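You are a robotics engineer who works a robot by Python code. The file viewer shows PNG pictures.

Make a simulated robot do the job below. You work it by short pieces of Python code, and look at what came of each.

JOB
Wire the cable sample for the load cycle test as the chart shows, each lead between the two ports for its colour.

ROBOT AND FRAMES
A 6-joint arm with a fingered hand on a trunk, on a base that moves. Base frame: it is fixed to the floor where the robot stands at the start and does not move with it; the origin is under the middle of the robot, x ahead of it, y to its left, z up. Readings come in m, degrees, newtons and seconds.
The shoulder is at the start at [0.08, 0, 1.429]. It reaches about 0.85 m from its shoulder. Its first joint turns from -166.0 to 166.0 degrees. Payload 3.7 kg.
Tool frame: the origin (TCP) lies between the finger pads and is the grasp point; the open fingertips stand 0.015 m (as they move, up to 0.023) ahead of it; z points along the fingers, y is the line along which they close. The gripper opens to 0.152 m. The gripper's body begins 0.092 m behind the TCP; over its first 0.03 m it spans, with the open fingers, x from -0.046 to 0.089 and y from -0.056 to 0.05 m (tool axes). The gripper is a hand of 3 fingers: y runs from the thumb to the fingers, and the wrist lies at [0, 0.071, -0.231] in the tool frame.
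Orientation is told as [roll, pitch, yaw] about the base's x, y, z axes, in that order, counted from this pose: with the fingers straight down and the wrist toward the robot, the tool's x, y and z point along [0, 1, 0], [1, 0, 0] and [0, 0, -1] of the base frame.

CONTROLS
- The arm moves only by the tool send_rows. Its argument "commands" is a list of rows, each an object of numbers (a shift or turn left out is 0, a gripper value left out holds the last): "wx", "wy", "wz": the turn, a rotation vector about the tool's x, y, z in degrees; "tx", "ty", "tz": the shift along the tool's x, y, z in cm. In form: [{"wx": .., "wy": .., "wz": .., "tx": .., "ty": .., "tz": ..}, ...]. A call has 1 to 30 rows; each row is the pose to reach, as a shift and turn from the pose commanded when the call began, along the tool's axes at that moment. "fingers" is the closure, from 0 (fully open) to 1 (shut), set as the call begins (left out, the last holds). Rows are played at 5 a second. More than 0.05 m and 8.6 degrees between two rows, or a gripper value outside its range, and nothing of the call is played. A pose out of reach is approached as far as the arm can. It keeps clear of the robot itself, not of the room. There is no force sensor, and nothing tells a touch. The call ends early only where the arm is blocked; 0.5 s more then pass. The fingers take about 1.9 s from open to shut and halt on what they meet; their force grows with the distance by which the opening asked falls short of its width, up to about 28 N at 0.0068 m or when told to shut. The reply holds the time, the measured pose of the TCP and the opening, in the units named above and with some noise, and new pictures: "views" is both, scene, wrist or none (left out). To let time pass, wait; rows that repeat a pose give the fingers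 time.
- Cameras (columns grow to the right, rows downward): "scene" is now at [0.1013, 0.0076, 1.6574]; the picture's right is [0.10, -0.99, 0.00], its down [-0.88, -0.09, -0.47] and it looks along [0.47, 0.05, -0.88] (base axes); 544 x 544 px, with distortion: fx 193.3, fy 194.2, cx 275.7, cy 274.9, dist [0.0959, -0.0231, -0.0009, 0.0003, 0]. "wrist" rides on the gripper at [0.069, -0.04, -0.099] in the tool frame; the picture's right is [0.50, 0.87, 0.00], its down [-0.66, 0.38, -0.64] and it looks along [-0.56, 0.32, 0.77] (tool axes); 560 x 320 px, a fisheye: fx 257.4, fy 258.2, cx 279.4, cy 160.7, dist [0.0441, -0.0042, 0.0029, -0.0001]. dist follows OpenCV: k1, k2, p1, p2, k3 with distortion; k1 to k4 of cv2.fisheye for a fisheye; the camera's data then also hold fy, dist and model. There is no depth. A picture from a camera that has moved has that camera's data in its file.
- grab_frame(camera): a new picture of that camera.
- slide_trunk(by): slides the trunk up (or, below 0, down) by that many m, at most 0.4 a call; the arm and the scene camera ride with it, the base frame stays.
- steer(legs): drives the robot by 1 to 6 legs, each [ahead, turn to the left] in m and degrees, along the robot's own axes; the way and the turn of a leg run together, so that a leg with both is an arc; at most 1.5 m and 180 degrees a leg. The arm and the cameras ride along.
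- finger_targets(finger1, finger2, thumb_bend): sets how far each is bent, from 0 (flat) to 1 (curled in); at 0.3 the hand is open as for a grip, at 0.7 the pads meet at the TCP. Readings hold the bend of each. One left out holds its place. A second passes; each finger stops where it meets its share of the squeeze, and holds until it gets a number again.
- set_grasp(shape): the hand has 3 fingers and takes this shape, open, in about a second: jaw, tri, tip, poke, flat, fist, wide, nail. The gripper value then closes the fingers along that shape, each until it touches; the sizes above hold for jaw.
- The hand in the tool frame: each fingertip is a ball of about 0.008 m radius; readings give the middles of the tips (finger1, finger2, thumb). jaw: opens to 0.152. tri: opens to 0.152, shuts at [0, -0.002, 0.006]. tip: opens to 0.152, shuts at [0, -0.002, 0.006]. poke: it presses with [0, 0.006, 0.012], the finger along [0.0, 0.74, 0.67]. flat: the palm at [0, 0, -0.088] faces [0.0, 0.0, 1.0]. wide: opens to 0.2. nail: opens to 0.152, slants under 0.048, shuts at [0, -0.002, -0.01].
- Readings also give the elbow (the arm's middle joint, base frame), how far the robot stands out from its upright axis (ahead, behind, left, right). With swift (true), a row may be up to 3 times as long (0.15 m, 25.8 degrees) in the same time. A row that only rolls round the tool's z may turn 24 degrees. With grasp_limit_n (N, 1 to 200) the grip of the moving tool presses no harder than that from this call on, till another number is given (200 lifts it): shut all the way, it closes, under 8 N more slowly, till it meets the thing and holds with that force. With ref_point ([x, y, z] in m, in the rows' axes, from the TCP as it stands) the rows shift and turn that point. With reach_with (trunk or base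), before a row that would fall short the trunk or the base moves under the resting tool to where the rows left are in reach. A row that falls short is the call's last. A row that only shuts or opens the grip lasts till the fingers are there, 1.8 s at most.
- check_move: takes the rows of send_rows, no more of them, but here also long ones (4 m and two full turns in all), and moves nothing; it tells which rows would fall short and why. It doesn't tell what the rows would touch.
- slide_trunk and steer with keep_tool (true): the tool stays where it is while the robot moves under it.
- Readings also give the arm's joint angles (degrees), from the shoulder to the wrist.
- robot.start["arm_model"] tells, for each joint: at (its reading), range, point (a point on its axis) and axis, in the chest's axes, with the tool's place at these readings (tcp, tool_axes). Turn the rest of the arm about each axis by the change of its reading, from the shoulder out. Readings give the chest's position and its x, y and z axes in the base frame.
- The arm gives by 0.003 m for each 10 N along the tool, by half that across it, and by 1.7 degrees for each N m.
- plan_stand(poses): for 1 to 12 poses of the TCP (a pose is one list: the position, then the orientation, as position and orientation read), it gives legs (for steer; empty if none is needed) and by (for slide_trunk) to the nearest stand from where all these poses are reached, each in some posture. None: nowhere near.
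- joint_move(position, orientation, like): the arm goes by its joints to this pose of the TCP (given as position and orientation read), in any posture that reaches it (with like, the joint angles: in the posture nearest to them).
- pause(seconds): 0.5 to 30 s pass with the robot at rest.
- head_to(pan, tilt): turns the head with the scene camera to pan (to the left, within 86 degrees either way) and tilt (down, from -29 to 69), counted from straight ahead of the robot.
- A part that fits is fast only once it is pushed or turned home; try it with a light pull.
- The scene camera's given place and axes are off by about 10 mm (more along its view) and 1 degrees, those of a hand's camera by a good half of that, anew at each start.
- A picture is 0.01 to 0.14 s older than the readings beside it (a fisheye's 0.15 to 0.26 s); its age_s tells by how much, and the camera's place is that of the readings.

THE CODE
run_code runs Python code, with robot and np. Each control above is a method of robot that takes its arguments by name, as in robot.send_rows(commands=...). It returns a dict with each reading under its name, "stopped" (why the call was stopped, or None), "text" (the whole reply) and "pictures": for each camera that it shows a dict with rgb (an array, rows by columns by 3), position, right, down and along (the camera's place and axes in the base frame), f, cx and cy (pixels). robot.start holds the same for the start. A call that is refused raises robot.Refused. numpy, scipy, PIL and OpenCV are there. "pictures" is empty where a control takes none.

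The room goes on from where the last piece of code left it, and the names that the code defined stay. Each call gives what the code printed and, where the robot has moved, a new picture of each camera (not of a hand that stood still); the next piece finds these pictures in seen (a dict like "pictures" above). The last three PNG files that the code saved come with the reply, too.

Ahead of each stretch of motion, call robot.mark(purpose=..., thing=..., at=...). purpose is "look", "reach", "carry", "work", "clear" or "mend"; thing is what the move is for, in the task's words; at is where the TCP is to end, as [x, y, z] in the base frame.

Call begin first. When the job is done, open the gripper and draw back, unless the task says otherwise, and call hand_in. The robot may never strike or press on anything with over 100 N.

Request:
begin()

```text
The code runs in /workdir/runs/start0.
time: 0.0
position: [0.4065, 0.4433, 1.0754]
orientation: [0.0, 0.0, 0.0]
grip_width: 0.1521
shape: jaw
bend: [0.3, 0.3, 0.3]
fingertips: [[0.0723, 0.0415, 0.0064], [-0.0733, 0.0418, 0.0058], [0.0003, -0.085, 0.006]]
joint angles: [-48.1, 69.5, 0.0, 20.3, 31.9, -115.2, 55.3]
elbow: [0.2999, 0.2449, 1.3431]
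trunk travel left (down, up): [-0.79, 0.05]
robot x, y, heading: [-0.0003, 0.0045, -0.1]
stands out: [0.538, 0.268, 0.538, 0.304]
chest position: [-0.0001, -0.0005, 1.43]
chest axes: [[1.0, 0.0, 0.0], [0.0, 1.0, -0.0002], [0.0, 0.0002, 1.0]]
head pan, tilt: [5.9, 61.8]
at 0 s; pictures: scene, wrist
```

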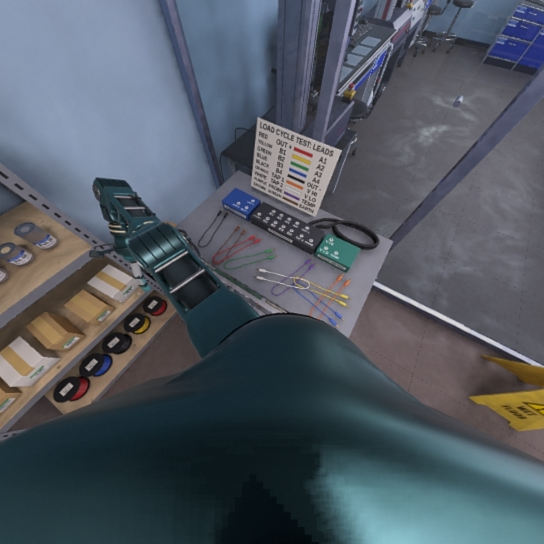

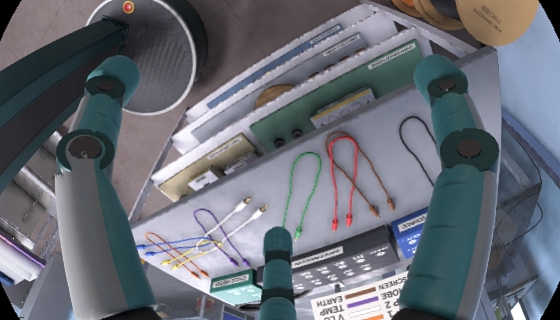

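```python
import numpy as np, cv2, json
from PIL import Image
print({k:v for k,v in robot.start.items() if k not in ('pictures',)})
for c,p in robot.start['pictures'].items():
    print(c,{k:v for k,v in p.items() if k!='rgb'})
s=robot.start['pictures']['scene']['rgb']
Image.fromarray(s[100:350,170:420]).resize((1250,1250),Image.BICUBIC).save('a.png')
w=robot.start['pictures']['wrist']['rgb']
Image.fromarray(w).resize((1680,960),Image.BICUBIC).save('b.png')
```

```text
{'stopped': None, 'text': 'time: 0.0\nposition: [0.4065, 0.4433, 1.0754]\norientation: [0.0, 0.0, 0.0]\ngrip_width: 0.1521\nshape: jaw\nbend: [0.3, 0.3, 0.3]\nfingertips: [[0.0723, 0.0415, 0.0064], [-0.0733, 0.0418, 0.0058], [0.0003, -0.085, 0.006]]\njoint angles: [-48.1, 69.5, 0.0, 20.3, 31.9, -115.2, 55.3]\nelbow: [0.2999, 0.2449, 1.3431]\ntrunk travel left (down, up): [-0.79, 0.05]\nrobot x, y, heading: [-0.0003, 0.0045, -0.1]\nstands out: [0.538, 0.268, 0.538, 0.304]\nchest position: [-0.0001, -0.0005, 1.43]\nchest axes: [[1.0, 0.0, 0.0], [0.0, 1.0, -0.0002], [0.0, 0.0002, 1.0]]\nhead pan, tilt: [5.9, 61.8]', 'time': 0.0, 'position': [0.4065, 0.4433, 1.0754], 'orientation': [0.0, 0.0, 0.0], 'grip_width': 0.1521, 'shape': 'jaw', 'bend': [0.3, 0.3, 0.3], 'fingertips': [[0.0723, 0.0415, 0.0064], [-0.0733, 0.0418, 0.0058], [0.0003, -0.085, 0.006]], 'joint angles': [-48.1, 69.5, 0.0, 20.3, 31.9, -115.2, 55.3], 'elbow': [0.2999, 0.2449, 1.3431], 'trunk travel left (down, up)': [-0.79, 0.05], 'robot x, y, heading': [-0.0003, 0.0045, -0.1], 'stands out': [0.538, 0.268, 0.538, 0.304], 'chest position': [-0.0001, -0.0005, 1.43], 'chest axes': [[1.0, 0.0, 0.0], [0.0, 1.0, -0.0002], [0.0, 0.0002, 1.0]], 'head pan, tilt': [5.9, 61.8], 'arm_model': {'at': [-48.12, 69.46, 0.0, 20.25, 31.92, -115.17, 55.34], 'range':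 [[-164.0, 164.0], [-66.0, 124.0], [0.0, 0.0], [2.0, 147.0], [-164.0, 164.0], [-115.0, 55.0], [-172.0, 172.0]], 'point': [[0.08, -0.0002, 0.0983], [0.08, -0.0002, 0.0001], [0.144, 0.0712, -0.0358], [0.3015, 0.2469, -0.0868], [0.3573, 0.3091, -0.1223], [0.4761, 0.4416, -0.1231], [0.4311, 0.4416, -0.1768]], 'axis': [[0.0, 0.0002, -1.0], [0.7445, -0.6676, -0.0001], [0.0, 0.0, 0.0], [0.7445, -0.6676, -0.0001], [0.6676, 0.7445, -0.0049], [0.6302, -0.5685, -0.5289], [-0.6428, 0.0002, -0.7661]], 'slides': [False, False, False, False, False, False, False], 'tcp': [0.4054, 0.4417, -0.3537], 'tool_axes': [[0.0, 1.0, 0.0002], [1.0, 0.0, 0.0], [0.0, 0.0002, -1.0]]}}
scene {'position': array([0.1013, 0.0076, 1.6574]), 'right': array([ 1.026e-01, -9.947e-01,  2.000e-04]), 'down': array([-0.8769, -0.0905, -0.472 ]), 'along': array([ 0.4696,  0.0483, -0.8816]), 'f': 193.3, 'cx': 275.7, 'cy': 274.9, 'fy': 194.2, 'dist': array([ 0.0959, -0.0231, -0.0009,  0.0003,  0.    ]), 'model': 'radial', 'age_s': 0.114}
wrist {'position': array([0.3671, 0.51  , 1.1762]), 'right': array([8.665e-01, 4.991e-01, 7.000e-04]), 'down': array([ 0.3818, -0.6637,  0.6432]), 'along': array([ 0.3215, -0.5571, -0.7657]), 'f': 257.4, 'cx': 279.4, 'cy': 160.7, 'fy': 258.2, 'dist': array([ 0.0441, -0.0042,  0.0029, -0.0001]), 'model': 'fisheye', 'age_s': 0.23}
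at 0 s; pictures: a.png, b.png
```

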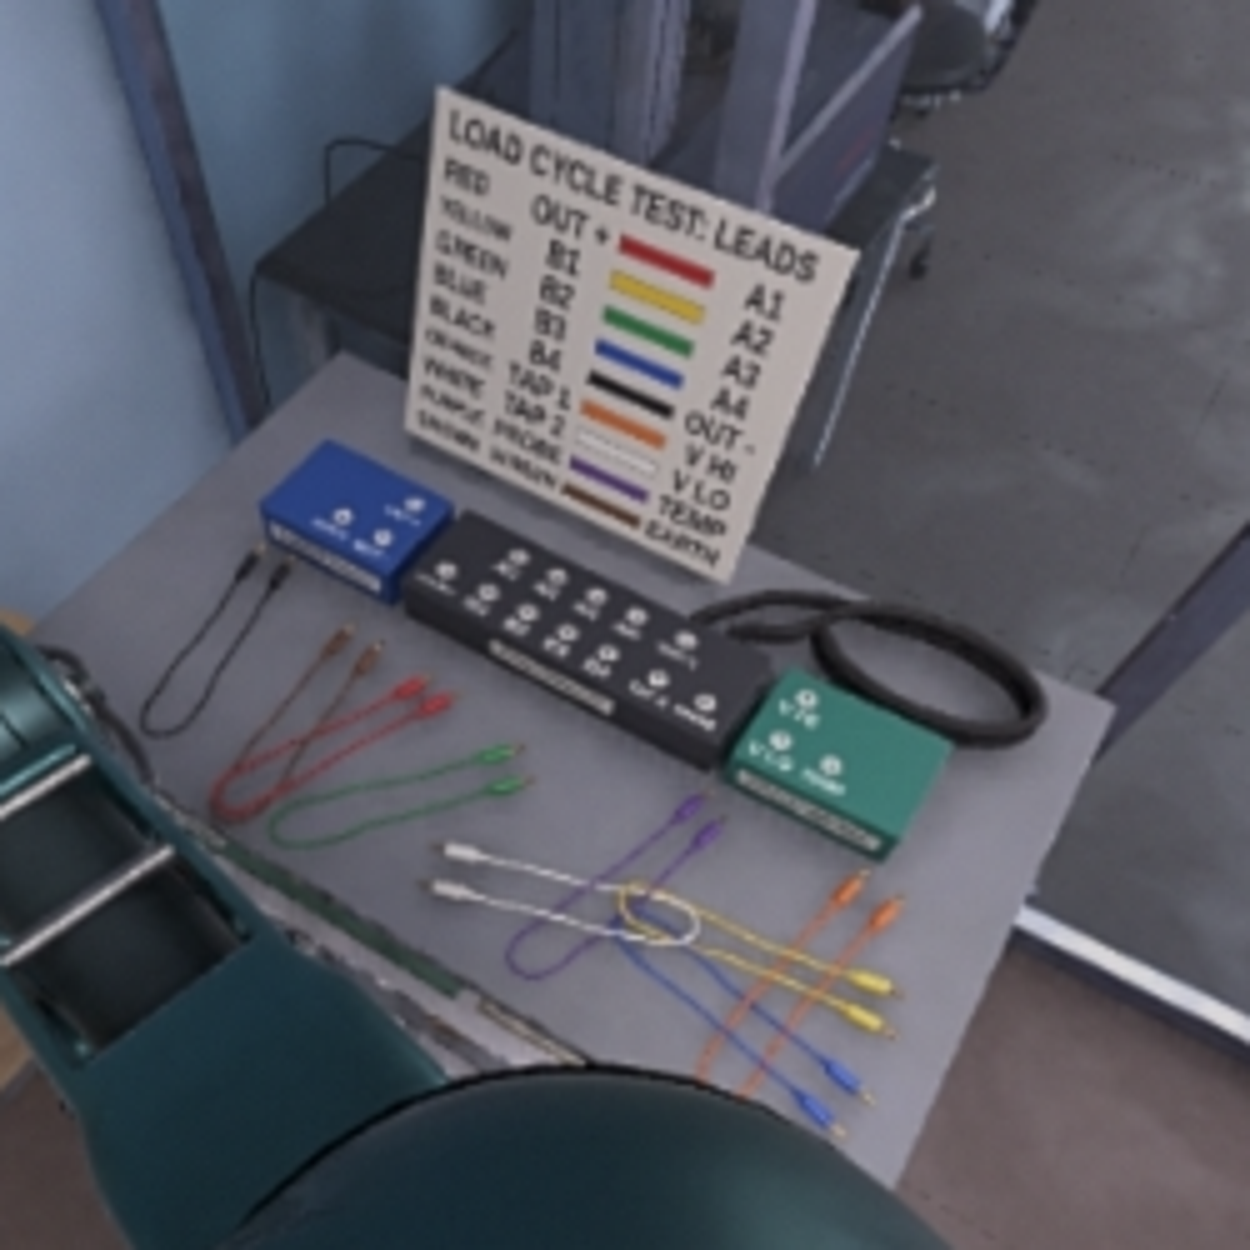

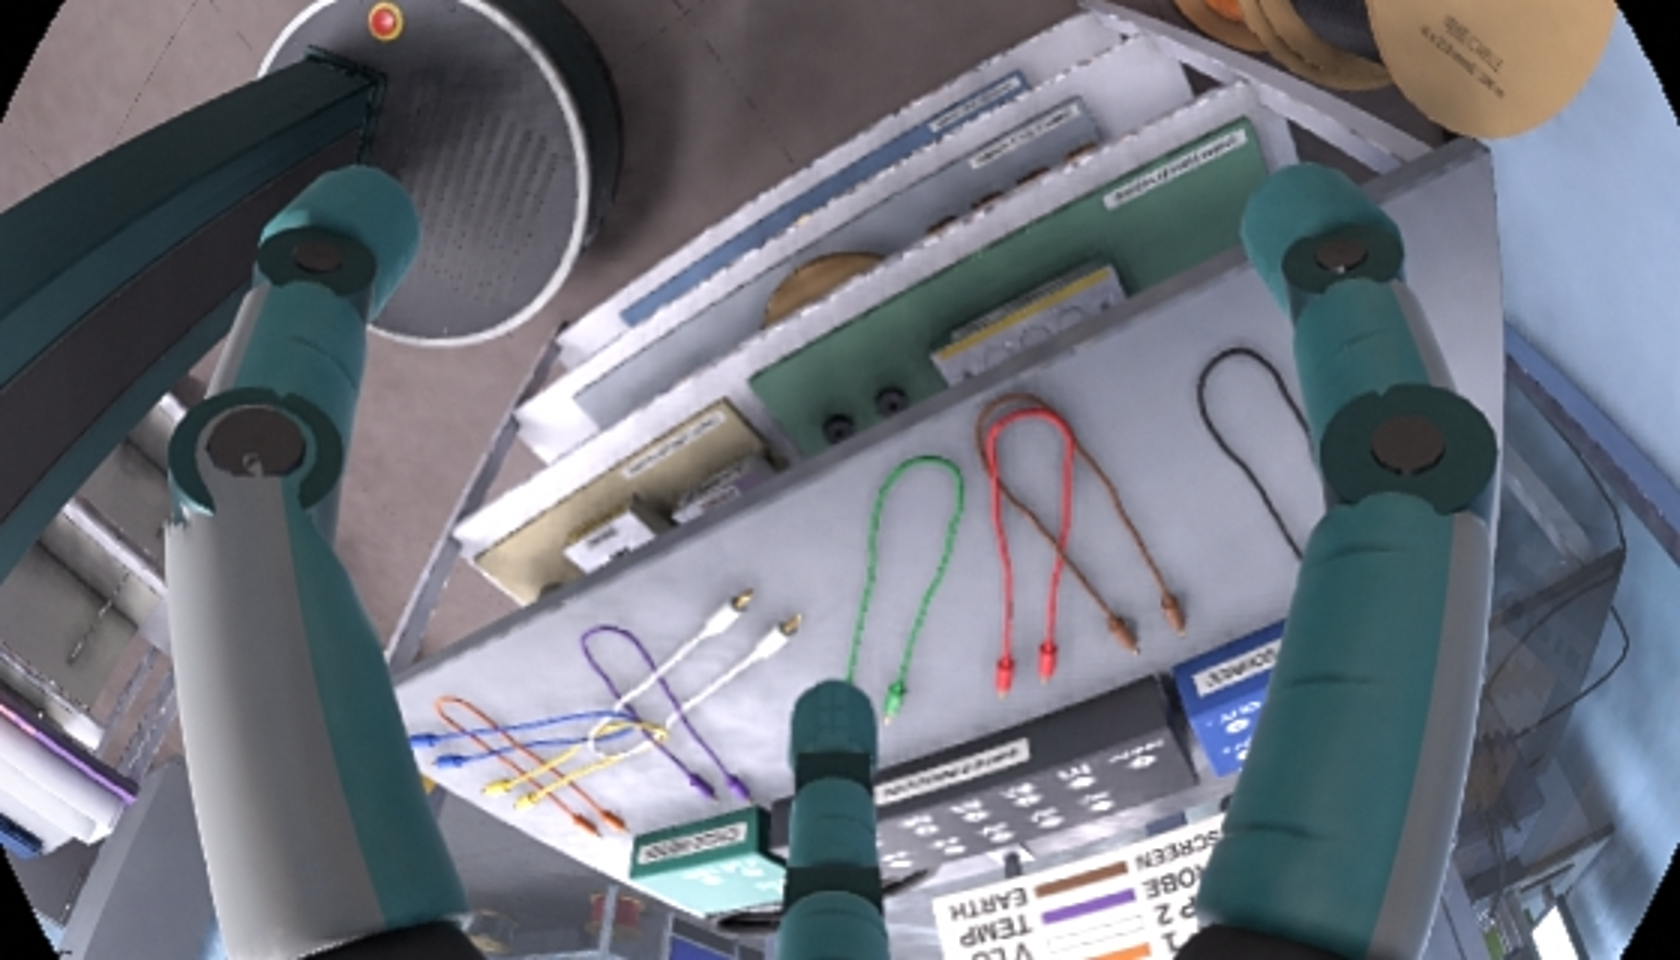

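```python
import time
from scipy.spatial.transform import Rotation as Rot
from scipy.optimize import least_squares
def grab(cam,n=1):
    ims=[];p=None
    for i in range(n):
        r=robot.grab_frame(camera=cam); p=r['pictures'][cam]; ims.append(p['rgb'].astype(np.float32))
    p=dict(p); p['rgb']=np.clip(np.mean(ims,0),0,255).astype(np.uint8); p['rd']={k:v for k,v in r.items() if k not in('pictures','text')}
    return p
def camR(p): 
    R=np.array([p['right'],p['down'],p['along']]).T
    u,s,v=np.linalg.svd(R); return u@v
def Kmat(p): return np.array([[p['f'],0,p['cx']],[0,p['fy'],p['cy']],[0,0,1.]])
def ray_cam(p,uv):
    uv=np.array(uv,float).reshape(-1,2)
    if p['model']=='fisheye':
        x=(uv[:,0]-p['cx'])/p['f']; y=(uv[:,1]-p['cy'])/p['fy']; td=np.hypot(x,y); t=td.copy(); k=p['dist']
        for i in range(20): t=td/(1+k[0]*t**2+k[1]*t**4+k[2]*t**6+k[3]*t**8)
        s=np.sin(t)/np.maximum(td,1e-9)
        return np.stack([x*s,y*s,np.cos(t)],1)
    xy=cv2.undistortPointsIter(uv.reshape(-1,1,2),Kmat(p),np.array(p['dist']),None,None,(3,100,1e-9)).reshape(-1,2)
    d=np.c_[xy,np.ones(len(xy))]; return d/np.linalg.norm(d,axis=1)[:,None]
def ray(p,uv): return ray_cam(p,uv)@camR(p).T
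def proj_cam(p,X):
    X=np.array(X,float).reshape(-1,3); k=p['dist']
    if p['model']=='fisheye':
        r=np.hypot(X[:,0],X[:,1]); t=np.arctan2(r,X[:,2]); td=t*(1+k[0]*t**2+k[1]*t**4+k[2]*t**6+k[3]*t**8)
        s=td/np.maximum(r,1e-12); return np.stack([p['f']*X[:,0]*s+p['cx'],p['fy']*X[:,1]*s+p['cy']],1)
    x=X[:,0]/X[:,2];y=X[:,1]/X[:,2];r2=x*x+y*y; q=1+k[0]*r2+k[1]*r2**2+k[4]*r2**3
    return np.stack([p['f']*(x*q+2*k[2]*x*y+k[3]*(r2+2*x*x))+p['cx'],p['fy']*(y*q+k[2]*(r2+2*y*y)+2*k[3]*x*y)+p['cy']],1)
def proj(p,X): return proj_cam(p,(np.array(X,float).reshape(-1,3)-p['position'])@camR(p))
def onplane(p,uv,z):
    d=ray(p,uv); t=(z-p['position'][2])/d[:,2]; return p['position']+d*t[:,None]
def tri(obs):
    A=np.zeros((3,3));b=np.zeros(3)
    for p,uv in obs:
        d=ray(p,uv)[0]; M=np.eye(3)-np.outer(d,d); A+=M; b+=M@p['position']
    X=np.linalg.solve(A,b); return X,[np.round(proj(p,X)[0]-uv,1) for p,uv in obs]
def crop(p,x0,y0,x1,y1,s,name,grid=None,pts=None):
    im=p['rgb'] if isinstance(p,dict) else p
    M=np.array([[s,0,-(x0)*s],[0,s,-(y0)*s]],float)
    o=cv2.warpAffine(im,M,(int((x1-x0)*s),int((y1-y0)*s)),flags=cv2.INTER_CUBIC)
    if grid:
        for x in range(int(np.ceil(x0/grid)*grid),int(x1),grid):
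            cv2.line(o,(int((x-x0)*s),0),(int((x-x0)*s),12),(255,255,0),1); cv2.putText(o,str(x),(int((x-x0)*s)+2,24),0,0.45,(255,255,0),1)
        for y in range(int(np.ceil(y0/grid)*grid),int(y1),grid):
            cv2.line(o,(0,int((y-y0)*s)),(12,int((y-y0)*s)),(255,255,0),1); cv2.putText(o,str(y),(14,int((y-y0)*s)+5),0,0.45,(255,255,0),1)
    if pts is not None:
        for u,v in np.array(pts).reshape(-1,2):
            cv2.drawMarker(o,(int(round((u-x0)*s)),int(round((v-y0)*s))),(255,0,255),cv2.MARKER_CROSS,10,1)
    if name: Image.fromarray(o).save(name)
    return o
S0=grab('scene',8); W0=grab('wrist',8)
print(S0['rd'])
crop(S0,190,170,370,340,7,'a.png',10)
crop(W0,130,100,450,320,5,'b.png',10)
crop(S0,240,105,350,225,9,'c.png',10)
```

```text
{'stopped': None, 'taken': ''}
at 0 s; pictures: a.png, b.png, c.png
```

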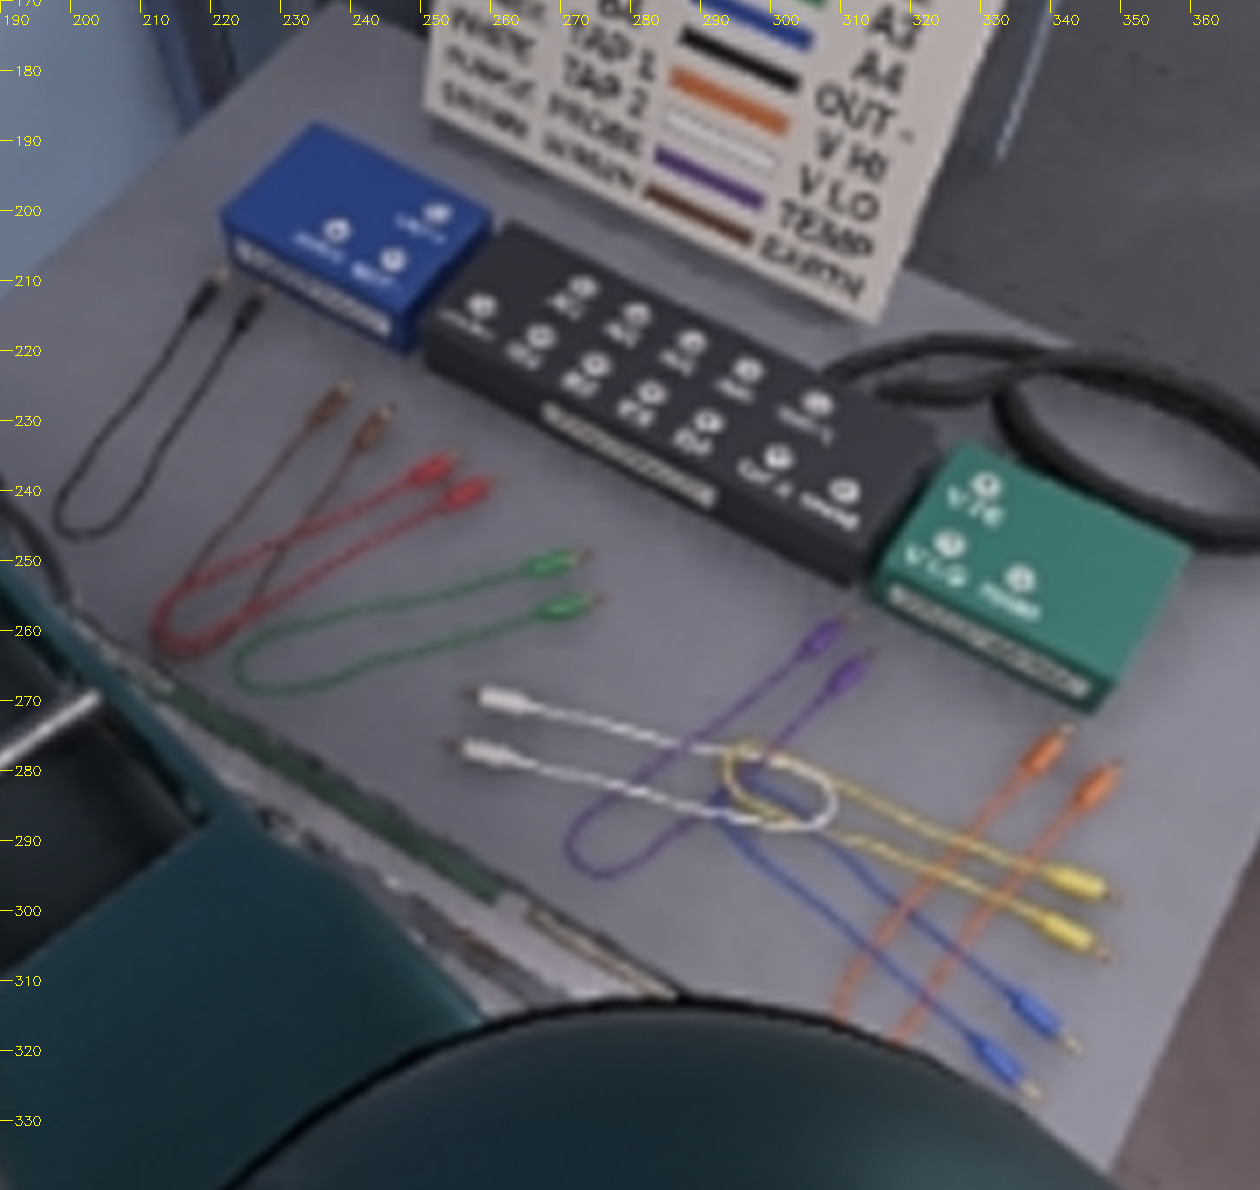

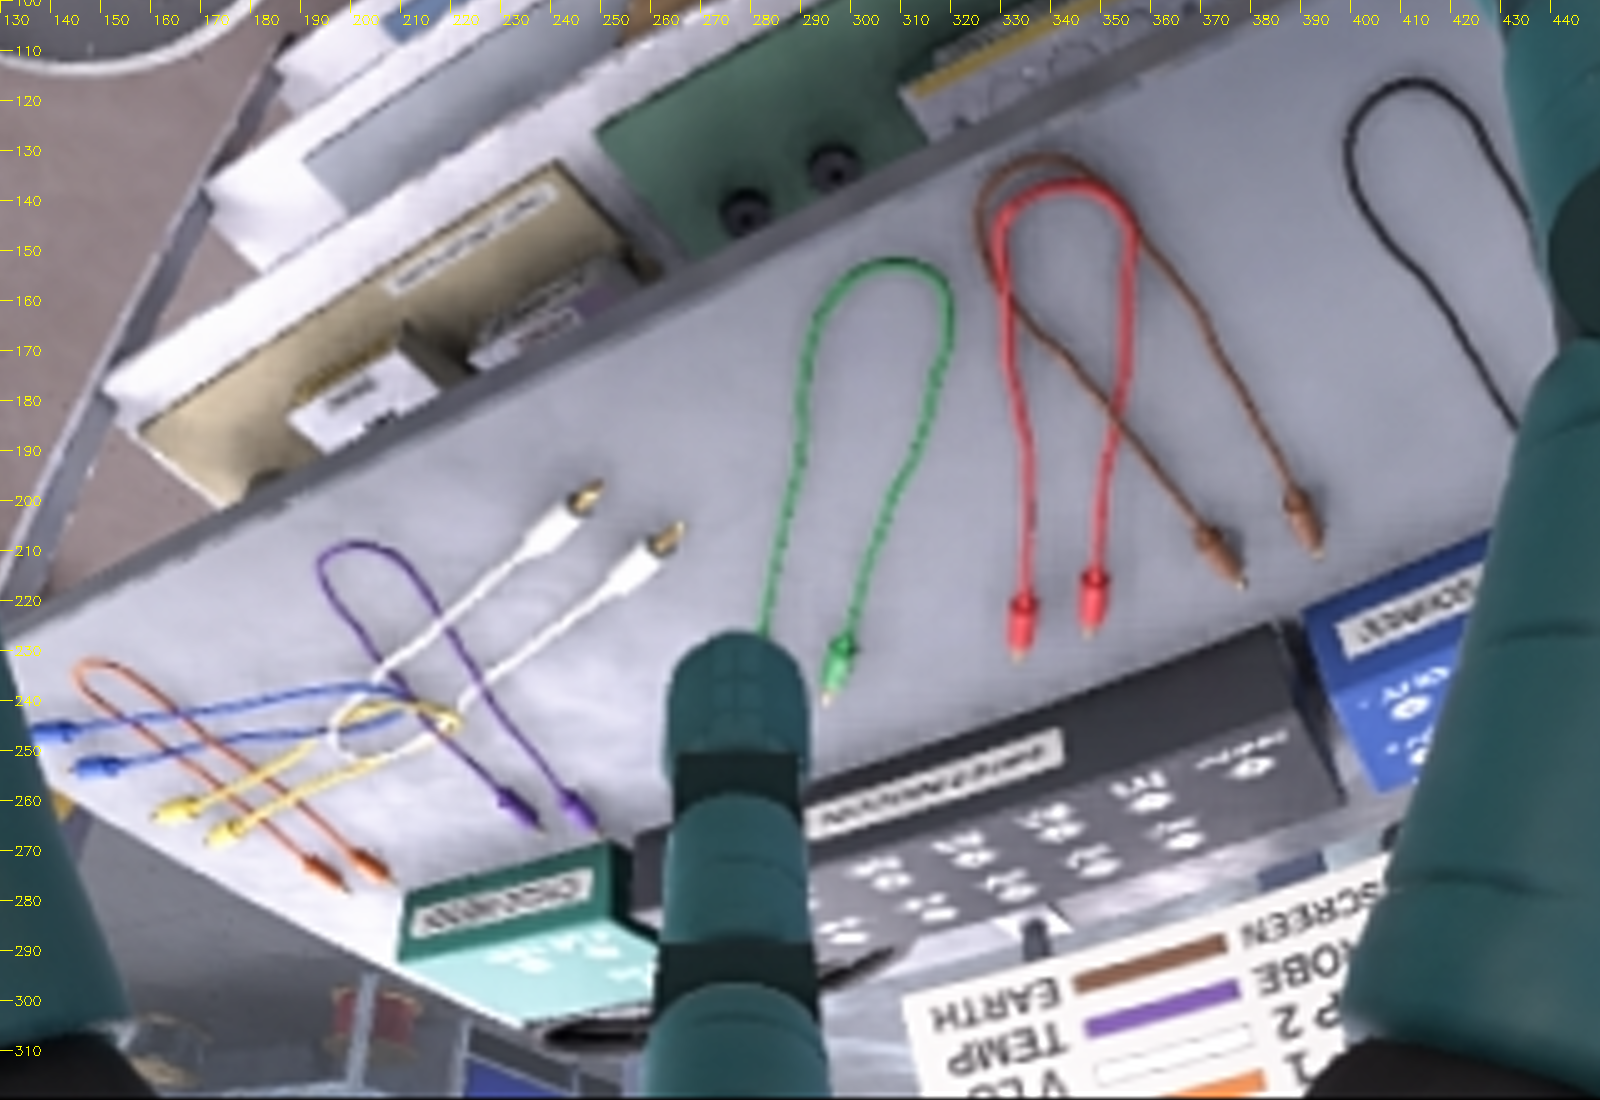

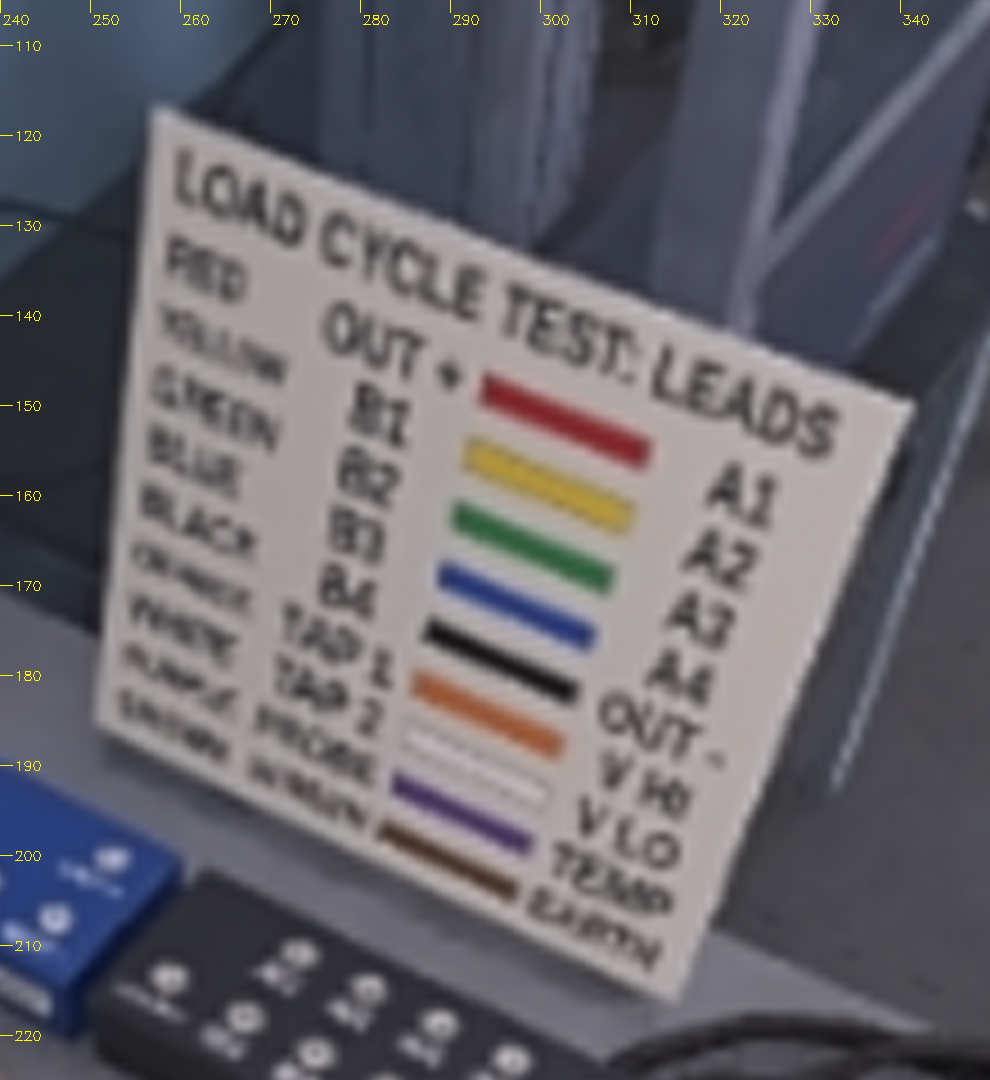

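```python
sc=lambda X,Y:(190+X/7,170+Y/7); wr=lambda X,Y:(130+X/5,100+Y/5)
pairs={'red1':((432,470),(1094,595)),'red2':((465,493),(1022,625)),'brown1':((328,405),(1302,515)),'brown2':((372,428),(1217,552)),
'green1':((550,562),(840,665)),'white1':((505,700),(638,568)),'white2':((485,752),(555,525)),'purple1':((822,638),(577,810)),'purple2':((843,675),(517,807)),
'orange1':((1043,753),(367,862)),'orange2':((1095,787),(323,873)),'yellow1':((1078,883),(225,833)),'yellow2':((1067,932),(177,810)),'blue1':((1037,1015),(97,768)),'blue2':((998,1063),(52,732)),
'SCREEN':((482,305),(1250,768)),'B1':((540,336),(1153,802)),'A1':((583,287),(1182,840)),'B2':((596,364),(1063,828)),'A2':((636,313),(1098,866)),'B3':((652,393),(974,855)),'A3':((692,341),(1014,890)),'B4':((709,422),(886,880)),'A4':((748,370),(932,912)),'TAP1':((818,402),(845,936)),'OUT-':((393,259),(1408,708))}
for k,(a,b) in pairs.items():
    X,e=tri([(S0,np.array(sc(*a))),(W0,np.array(wr(*b)))]); print(k,X.round(4),e)
```

```text
red1 [0.7322 0.198  0.8459] [array([0.2, 1.9]), array([3.5, 2.8])]
red2 [0.7116 0.17   0.85  ] [array([0.2, 1.8]), array([3.1, 2.5])]
brown1 [0.7807 0.2843 0.8479] [array([0.5, 2.3]), array([4.5, 3.3])]
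brown2 [0.763  0.2478 0.8476] [array([0.4, 2.3]), array([4.3, 3.2])]
green1 [0.6596 0.1013 0.8464] [array([0. , 1.8]), array([2.9, 2.5])]
white1 [0.5457 0.1196 0.8454] [array([-0.2,  1.4]), array([2.5, 2.2])]
white2 [0.5043 0.1279 0.846 ] [array([-0.3,  1.5]), array([2.6, 2.4])]
purple1 [ 0.616  -0.0957  0.8445] [array([-0.1,  1.8]), array([2.4, 2.2])]
purple2 [ 0.5866 -0.1105  0.8451] [array([-0.2,  1.9]), array([2.5, 2.3])]
orange1 [ 0.5394 -0.2431  0.8427] [array([-0.3,  2.3]), array([2.5, 2.4])]
orange2 [ 0.5183 -0.2749  0.844 ] [array([-0.3,  2. ]), array([2.2, 2. ])]
yellow1 [ 0.4498 -0.2595  0.8439] [array([-0.3,  2. ]), array([2.1, 2. ])]
yellow2 [ 0.4169 -0.2508  0.843 ] [array([-0.4,  1.9]), array([2.1, 1.9])]
blue1 [ 0.3627 -0.2295  0.8433] [array([-0.4,  1.8]), array([1.9, 1.8])]
blue2 [ 0.3316 -0.2052  0.8425] [array([-0.4,  1.7]), array([1.9, 1.7])]
SCREEN [0.8498 0.1713 0.8941] [array([0.6, 2.3]), array([3.7, 2.8])]
B1 [0.8267 0.1252 0.8928] [array([0.4, 2. ]), array([3.3, 2.5])]
A1 [0.877  0.0978 0.8926] [array([0.5, 2.3]), array([3.5, 2.7])]
B2 [0.806  0.0813 0.8902] [array([0.3, 2.1]), array([3.2, 2.6])]
A2 [0.8548 0.0556 0.8924] [array([0.4, 2.4]), array([3.5, 2.8])]
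B3 [0.7824 0.038  0.8905] [array([0.3, 2.1]), array([3.1, 2.6])]
A3 [0.832  0.012  0.8917] [array([0.3, 2.4]), array([3.3, 2.8])]
B4 [ 0.7575 -0.005   0.892 ] [array([0.2, 2.3]), array([3.2, 2.7])]
A4 [ 0.8076 -0.0306  0.8921] [array([0.2, 2.4]), array([3.2, 2.8])]
TAP1 [ 0.7832 -0.0823  0.8915] [array([0.2, 2.4]), array([3. , 2.6])]
OUT- [0.8866 0.244  0.8953] [array([0.8, 2.4]), array([4.2, 2.9])]
at 0 s; pictures: none, as the robot has not moved
```

```python
ang=np.radians(-28); A_=np.array([np.cos(ang),np.sin(ang),0]); B_=np.array([-np.sin(ang),np.cos(ang),0]); Z_=np.array([0,0,1.])
def T2W(a,b,z): return a*A_+b*B_+z*Z_
def W2T(X): X=np.array(X); return np.stack([X@A_,X@B_,X@Z_],-1)
def topview(p,z,a0,a1,b0,b1,res,name=None,step=0.1,pts=None):
    aa=np.arange(a1,a0,-res); bb=np.arange(b1,b0,-res); Bg,Ag=np.meshgrid(bb,aa)
    X=Ag.reshape(-1,1)*A_+Bg.reshape(-1,1)*B_+z*Z_
    Xc=(X-p['position'])@camR(p); uv=proj_cam(p,Xc)
    lim=0.45 if p['model']!='fisheye' else 0.2
    uv[Xc[:,2]/np.linalg.norm(Xc,axis=1)<lim]=-10
    o=cv2.remap(p['rgb'],uv[:,0].reshape(Ag.shape).astype(np.float32),uv[:,1].reshape(Ag.shape).astype(np.float32),cv2.INTER_CUBIC)
    o=np.ascontiguousarray(o)
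    if step:
        for a in np.arange(np.ceil(a0/step)*step,a1,step):
            y=int(round((a1-a)/res)); cv2.line(o,(0,y),(15,y),(255,255,0),1); cv2.putText(o,'%.2f'%a,(17,y+5),0,0.45,(255,255,0),1)
            for b in np.arange(np.ceil(b0/step)*step,b1,step): cv2.circle(o,(int(round((b1-b)/res)),y),1,(255,255,0),-1)
        for b in np.arange(np.ceil(b0/step)*step,b1,step):
            x=int(round((b1-b)/res)); cv2.line(o,(x,0),(x,15),(255,255,0),1); cv2.putText(o,'%.2f'%b,(x-15,30),0,0.45,(255,255,0),1)
    if pts is not None:
        for q in W2T(np.array(pts).reshape(-1,3)): cv2.drawMarker(o,(int(round((b1-q[1])/res)),int(round((a1-q[0])/res))),(255,0,255),cv2.MARKER_CROSS,10,1)
    if name: Image.fromarray(o).save(name)
    return o
topview(S0,0.84,0.2,1.1,-0.2,1.1,0.001,'a.png')
topview(W0,0.84,0.2,1.1,-0.2,1.1,0.001,'b.png')
o1=topview(S0,0.0,-0.8,1.2,-0.8,1.6,0.003,None,0.2); o2=topview(W0,0.0,-0.8,1.2,-0.8,1.6,0.003,None,0.2)
Image.fromarray(np.hstack([o1,o2])).save('c.png')
```

```text
at 0 s; pictures: a.png, b.png, c.png
```

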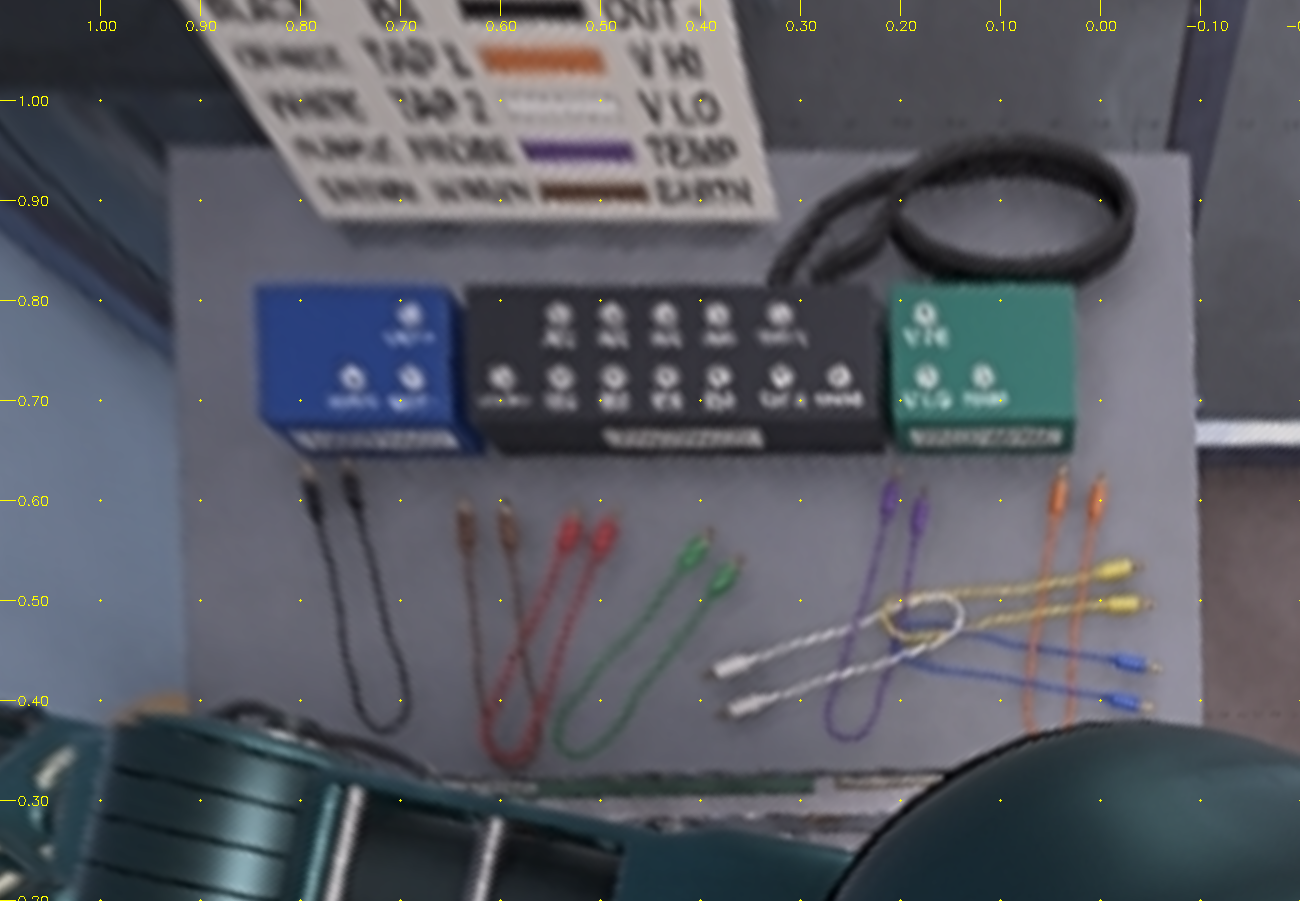

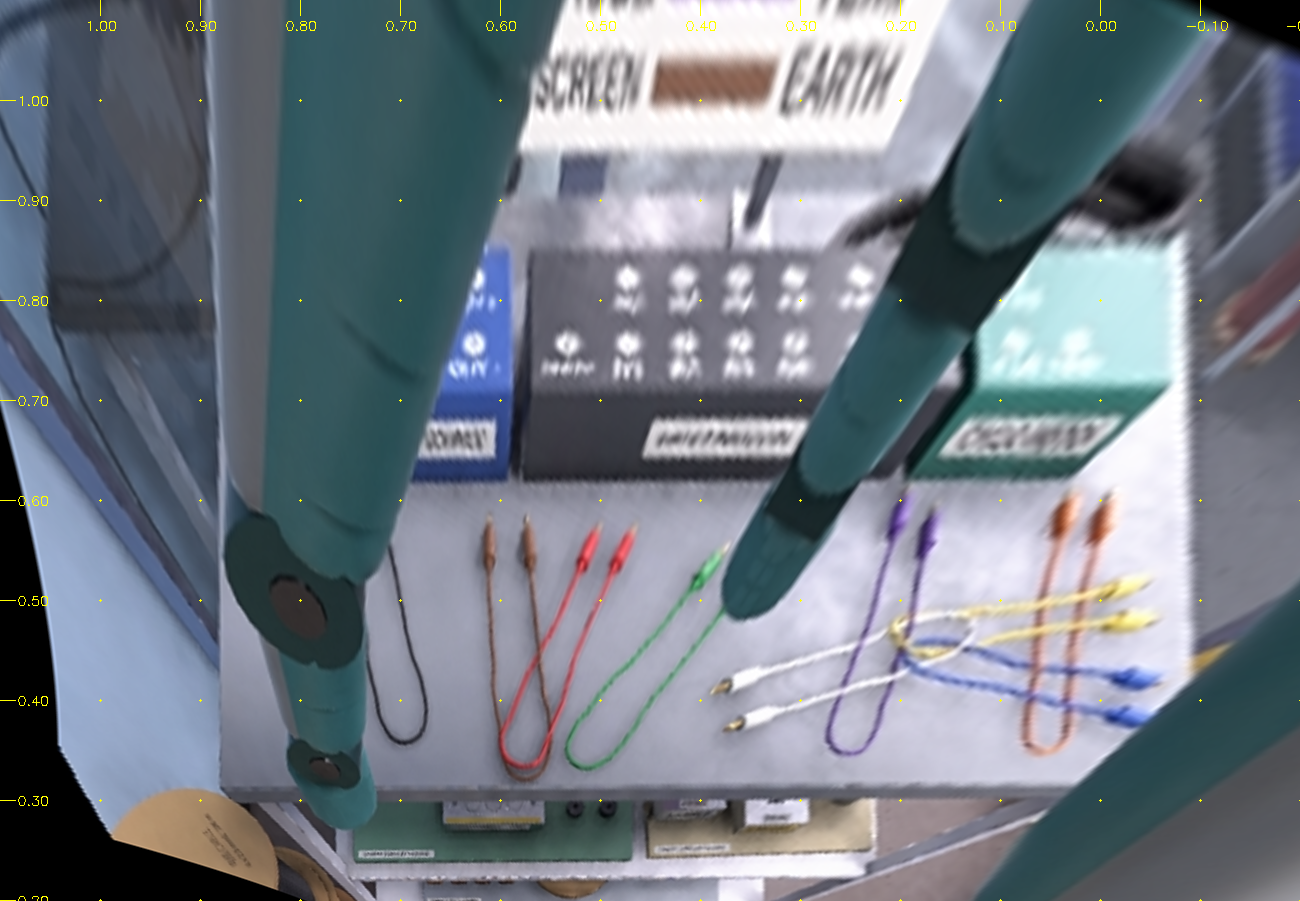

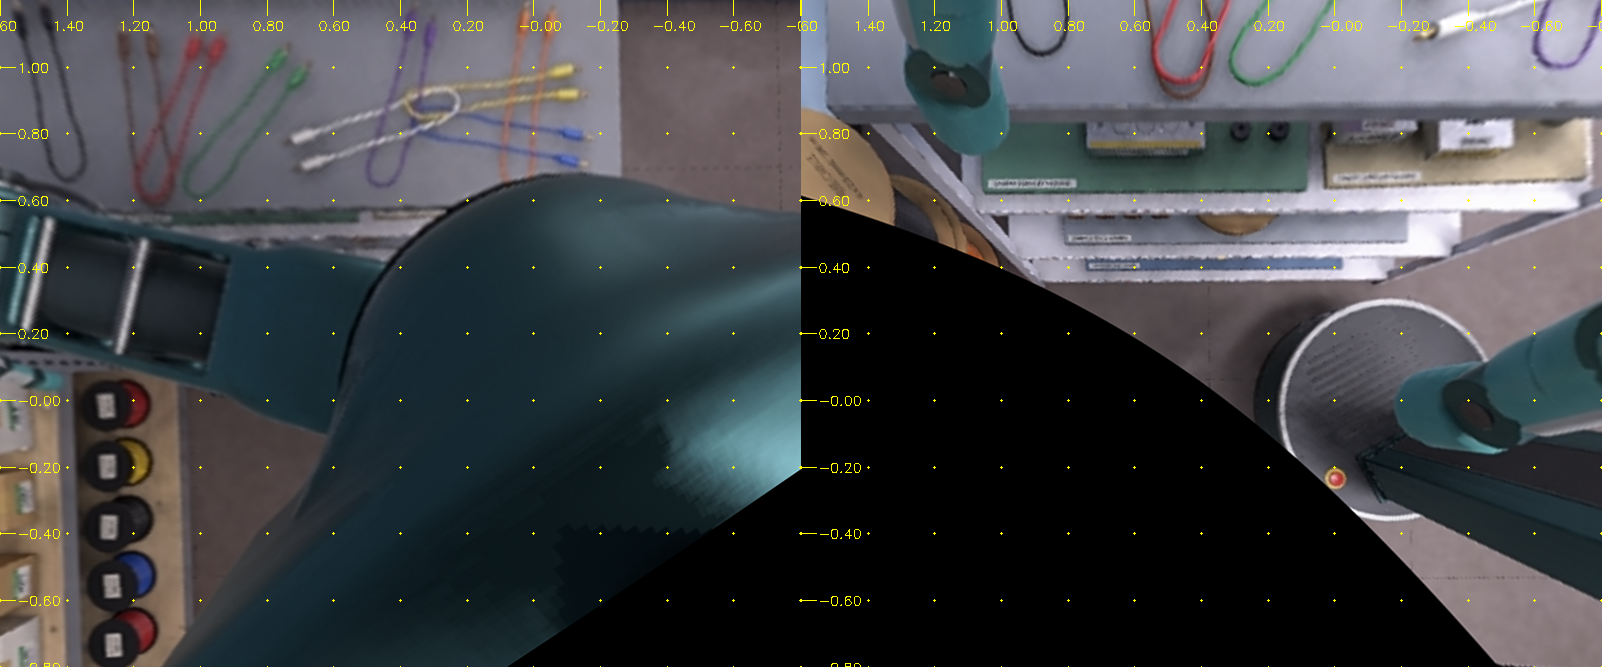

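```python
AM=robot.start['arm_model']; q0=np.array(AM['at']); JI=[0,1,3,4,5,6]
JP=np.array(AM['point']); JA=np.array(AM['axis']); JR=np.array(AM['range'])
TCP0=np.array(AM['tcp']); R0=np.array(AM['tool_axes']).T
Rdown=np.array([[0,1,0],[1,0,0],[0,0,-1.]]).T
def rv(v): return cv2.Rodrigues(np.array(v,float))[0]
def rlog(R): return Rot.from_matrix(R).as_rotvec()
def Rz(a): return rv([0,0,np.radians(a)])
def ori2R(o): return Rot.from_euler('xyz',o,degrees=True).as_matrix()@Rdown
def R2ori(R): return Rot.from_matrix(R@Rdown.T).as_euler('xyz',degrees=True)
def fk(q,ch,full=False):
    R=ch[1].copy(); t=np.array(ch[0],float).copy(); ax=[];pt=[]
    for j in JI:
        a=JA[j]/np.linalg.norm(JA[j]); ax.append(R@a); pt.append(R@JP[j]+t)
        Rj=rv(a*np.radians(q[j]-q0[j])); t=t+R@(JP[j]-Rj@JP[j]); R=R@Rj
    p=R@TCP0+t; Rt=R@R0
    return (p,Rt,np.array(pt),np.array(ax)) if full else (p,Rt)
def ik(p,R,ch,q,it=60):
    q=np.array(q,float).copy()
    for i in range(it):
        pp,RR,pt,ax=fk(q,ch,True); e=np.r_[p-pp,0.2*rlog(R@RR.T)]
        if np.linalg.norm(e)<1e-5: break
        J=np.vstack([np.cross(ax,pp-pt).T,0.2*ax.T]); dq=np.linalg.solve(J.T@J+1e-5*np.eye(6),J.T@e)
        dq*=min(1,0.4/np.abs(dq).max()); q[JI]+=np.degrees(dq)
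    return q,np.linalg.norm(e)
def margin(q): return min(min(q[j]-JR[j][0],JR[j][1]-q[j]) for j in JI)
def ikall(p,R,ch):
    out=[]; loc=ch[1].T@(p-ch[0]); j1=-np.degrees(np.arctan2(loc[1],loc[0]-0.08))
    for j5,j6 in((0,-60),(0,40),(90,-60),(-90,-60),(170,-60),(90,40),(-90,40),(170,40)):
        q,e=ik(p,R,ch,[j1,35,0,60,j5,j6,0])
        q=(q+180)%360-180
        if e<1e-4 and q[3]>-10 and not any(np.abs(q-o).max()<1 for o in out): out.append(q)
    return out
EU=np.array([np.cos(np.pi/6),0.5,0]); ES=np.array([0.5,-np.cos(np.pi/6),0]); EZ=np.array([0,0,1.])
def plugframe(phi):
    f=np.radians(phi); return np.array([ES,np.cos(f)*EU-np.sin(f)*EZ,np.sin(f)*EU+np.cos(f)*EZ]).T  # s,n,d in tool
PT=-0.0087*EU+0.006*EZ
def hd(h): return np.cos(np.radians(h))*A_+np.sin(np.radians(h))*B_
def pose_for(P,d,n,phi,PT_=None):
    d=d/np.linalg.norm(d); n=n-d*(n@d); n/=np.linalg.norm(n); R=np.array([np.cross(n,d),n,d]).T@plugframe(phi).T
    return P-R@(PT if PT_ is None else PT_),R
picks={'black':(0.6,0.76,12),'brown':(0.565,0.6,0),'red':(0.56,0.5,-25),'green':(0.53,0.39,-42),'white':(0.41,0.36,105),'purple':(0.59,0.19,-8),'orange':(0.6,0.02,-8),'yellow':(0.5,-0.02,-85),'blue':(0.41,-0.03,-98)}
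ports0={'OUT+':(.74,.66),'OUT-':(.68,.66),'EARTH':(.68,.715),'A1':(.74,.515),'A4':(.74,.365),'B2':(.68,.465),'TAP1':(.74,.305),'VHI':(.74,.17),'TEMP':(.68,.115)}
ch=(T2W(0.02,0.41,1.30),Rz(-28))
np.set_printoptions(suppress=True,linewidth=160,precision=4)
for k,(a,b,h) in picks.items():
    p,R=pose_for(T2W(a,b,0.84),hd(h),Z_,35)
    for q in ikall(p,R,ch): print(k,q.round(0),'m %.0f'%margin(q),'elbow',W2T(fk(q,ch,True)[2][2]).round(2))
for k,(a,b) in ports0.items():
  for lean in (110,145,180,215,250):
    p,R=pose_for(T2W(a,b,0.91),-Z_,hd(lean),35)
    print(k,lean,[(q.round(0).astype(int).tolist(),int(margin(q))) for q in ikall(p,R,ch) if margin(q)>-5])
```

```text
black [-36.  23.   0.  77.  22. -60.  63.] m 55 elbow [0.24 0.51 1.  ]
black [ -36.   23.    0.   77. -158.   60. -117.] m -5 elbow [0.24 0.51 1.  ]
brown [-23.   5.   0. 103.  21. -68.  66.] m 44 elbow [0.16 0.44 0.96]
brown [ -23.    5.    0.  103. -159.   68. -114.] m -13 elbow [0.16 0.44 0.96]
red [-21.   1.   0. 108.   5. -64.  88.] m 39 elbow [0.14 0.42 0.96]
red [ -21.    1.    0.  108. -175.   64.  -92.] m -11 elbow [0.14 0.42 0.96]
green [-10.  -4.   0. 114.  -1. -64.  95.] m 33 elbow [0.11 0.41 0.96]
green [-10.  -4.   0. 114. 179.  64. -85.] m -15 elbow [0.11 0.41 0.96]
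white [  25.   28.    0.   68.   -2. -142.  -89.] m -27 elbow [0.27 0.33 1.02]
white [ 25.  28.   0.  68. 178. 142.  91.] m -87 elbow [0.27 0.33 1.02]
purple [ 39.  19.   0.  84.  45. -94.  19.] m 21 elbow [0.21 0.32 0.99]
purple [  39.   19.    0.   84. -135.   94. -161.] m -39 elbow [0.21 0.32 0.99]
yellow [ 39.  21.   0.  80.   5. -56.  87.] m 59 elbow [0.22 0.31 0.99]
yellow [  40.   21.    0.   80. -175.   56.  -93.] m -11 elbow [0.22 0.31 0.99]
blue [ 44.  14.   0.  91.  -2. -60.  97.] m 55 elbow [0.18 0.33 0.98]
blue [ 44.  14.   0.  91. 178.  60. -83.] m -14 elbow [0.18 0.33 0.98]
OUT+ 110 []
OUT+ 145 []
OUT+ 180 [([-34, 58, 0, 24, -65, -70, -57], 22)]
OUT+ 215 [([-23, 39, 0, 63, -34, -46, -109], 60), ([-24, 39, 0, 63, 146, 46, 71], 8)]
OUT+ 250 [([-12, 46, 0, 49, -150, 37, -1], 14)]
OUT- 110 []
OUT- 145 []
OUT- 180 [([-37, 41, 0, 60, -61, -82, -72], 32)]
OUT- 215 [([-27, 29, 0, 82, -33, -55, -112], 59), ([-27, 29, 0, 82, 147, 55, 68], 0)]
OUT- 250 [([-13, 33, 0, 74, 23, -47, -170], 1), ([-13, 33, 0, 74, -157, 47, 10], 6)]
EARTH 110 []
EARTH 145 []
EARTH 180 [([-42, 51, 0, 40, -63, -81, -61], 33)]
EARTH 215 [([-32, 34, 0, 73, -40, -56, -104], 59), ([-32, 34, 0, 73, 140, 56, 76], 0)]
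EARTH 250 [([-20, 36, 0, 69, 16, -43, -164], 8), ([-20, 36, 0, 69, -164, 43, 16], 0)]
A1 110 []
A1 145 []
A1 180 [([-20, 37, 0, 67, -54, -69, -85], 45)]
A1 215 [([-7, 32, 0, 77, -13, -46, -133], 39), ([-7, 32, 0, 77, 167, 46, 47], -3)]
A1 250 [([4, 44, 0, 54, 44, -49, 164], 8), ([4, 44, 0, 54, -136, 49, -16], 6)]
A4 110 []
A4 145 [([-11, 49, 0, 43, -63, -86, -61], 29)]
A4 180 [([-2, 32, 0, 77, -42, -60, -101], 55), ([-2, 32, 0, 77, 138, 60, 79], -4)]
A4 215 [([11, 33, 0, 75, 10, -45, -157], 14)]
A4 250 [([19, 54, 0, 33, 59, -54, 140], 31), ([19, 54, 0, 33, -121, 54, -40], 0)]
B2 110 []
B2 145 [([-23, 42, 0, 58, -65, -100, -62], 14)]
B2 180 [([-16, 24, 0, 90, -50, -73, -96], 42)]
B2 215 [([-1, 21, 0, 96, -5, -53, -141], 30)]
B2 250 [([10, 32, 0, 76, 44, -60, 167], 5)]
TAP1 110 []
TAP1 145 [([-5, 47, 0, 48, -62, -81, -66], 33)]
TAP1 180 [([5, 32, 0, 76, -37, -55, -107], 60), ([5, 32, 0, 76, 143, 55, 73], 0)]
TAP1 215 [([18, 36, 0, 70, 19, -44, -167], 4), ([18, 36, 0, 70, -161, 44, 13], 3)]
TAP1 250 []
VHI 110 []
VHI 145 [([10, 49, 0, 44, -60, -68, -71], 42)]
VHI 180 [([21, 38, 0, 65, -23, -43, -121], 51), ([21, 38, 0, 65, 157, 43, 59], 7)]
VHI 215 [([32, 50, 0, 41, 43, -39, 164], 7), ([32, 50, 0, 41, -137, 39, -16], 16)]
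VHI 250 []
TEMP 110 []
TEMP 145 [([17, 37, 0, 67, -54, -68, -86], 47)]
TEMP 180 [([30, 32, 0, 76, -11, -45, -135], 37)]
TEMP 215 [([40, 45, 0, 51, 46, -49, 161], 11), ([40, 45, 0, 51, -134, 49, -19], 6)]
TEMP 250 []
at 0 s; pictures: none, as the robot has not moved
```

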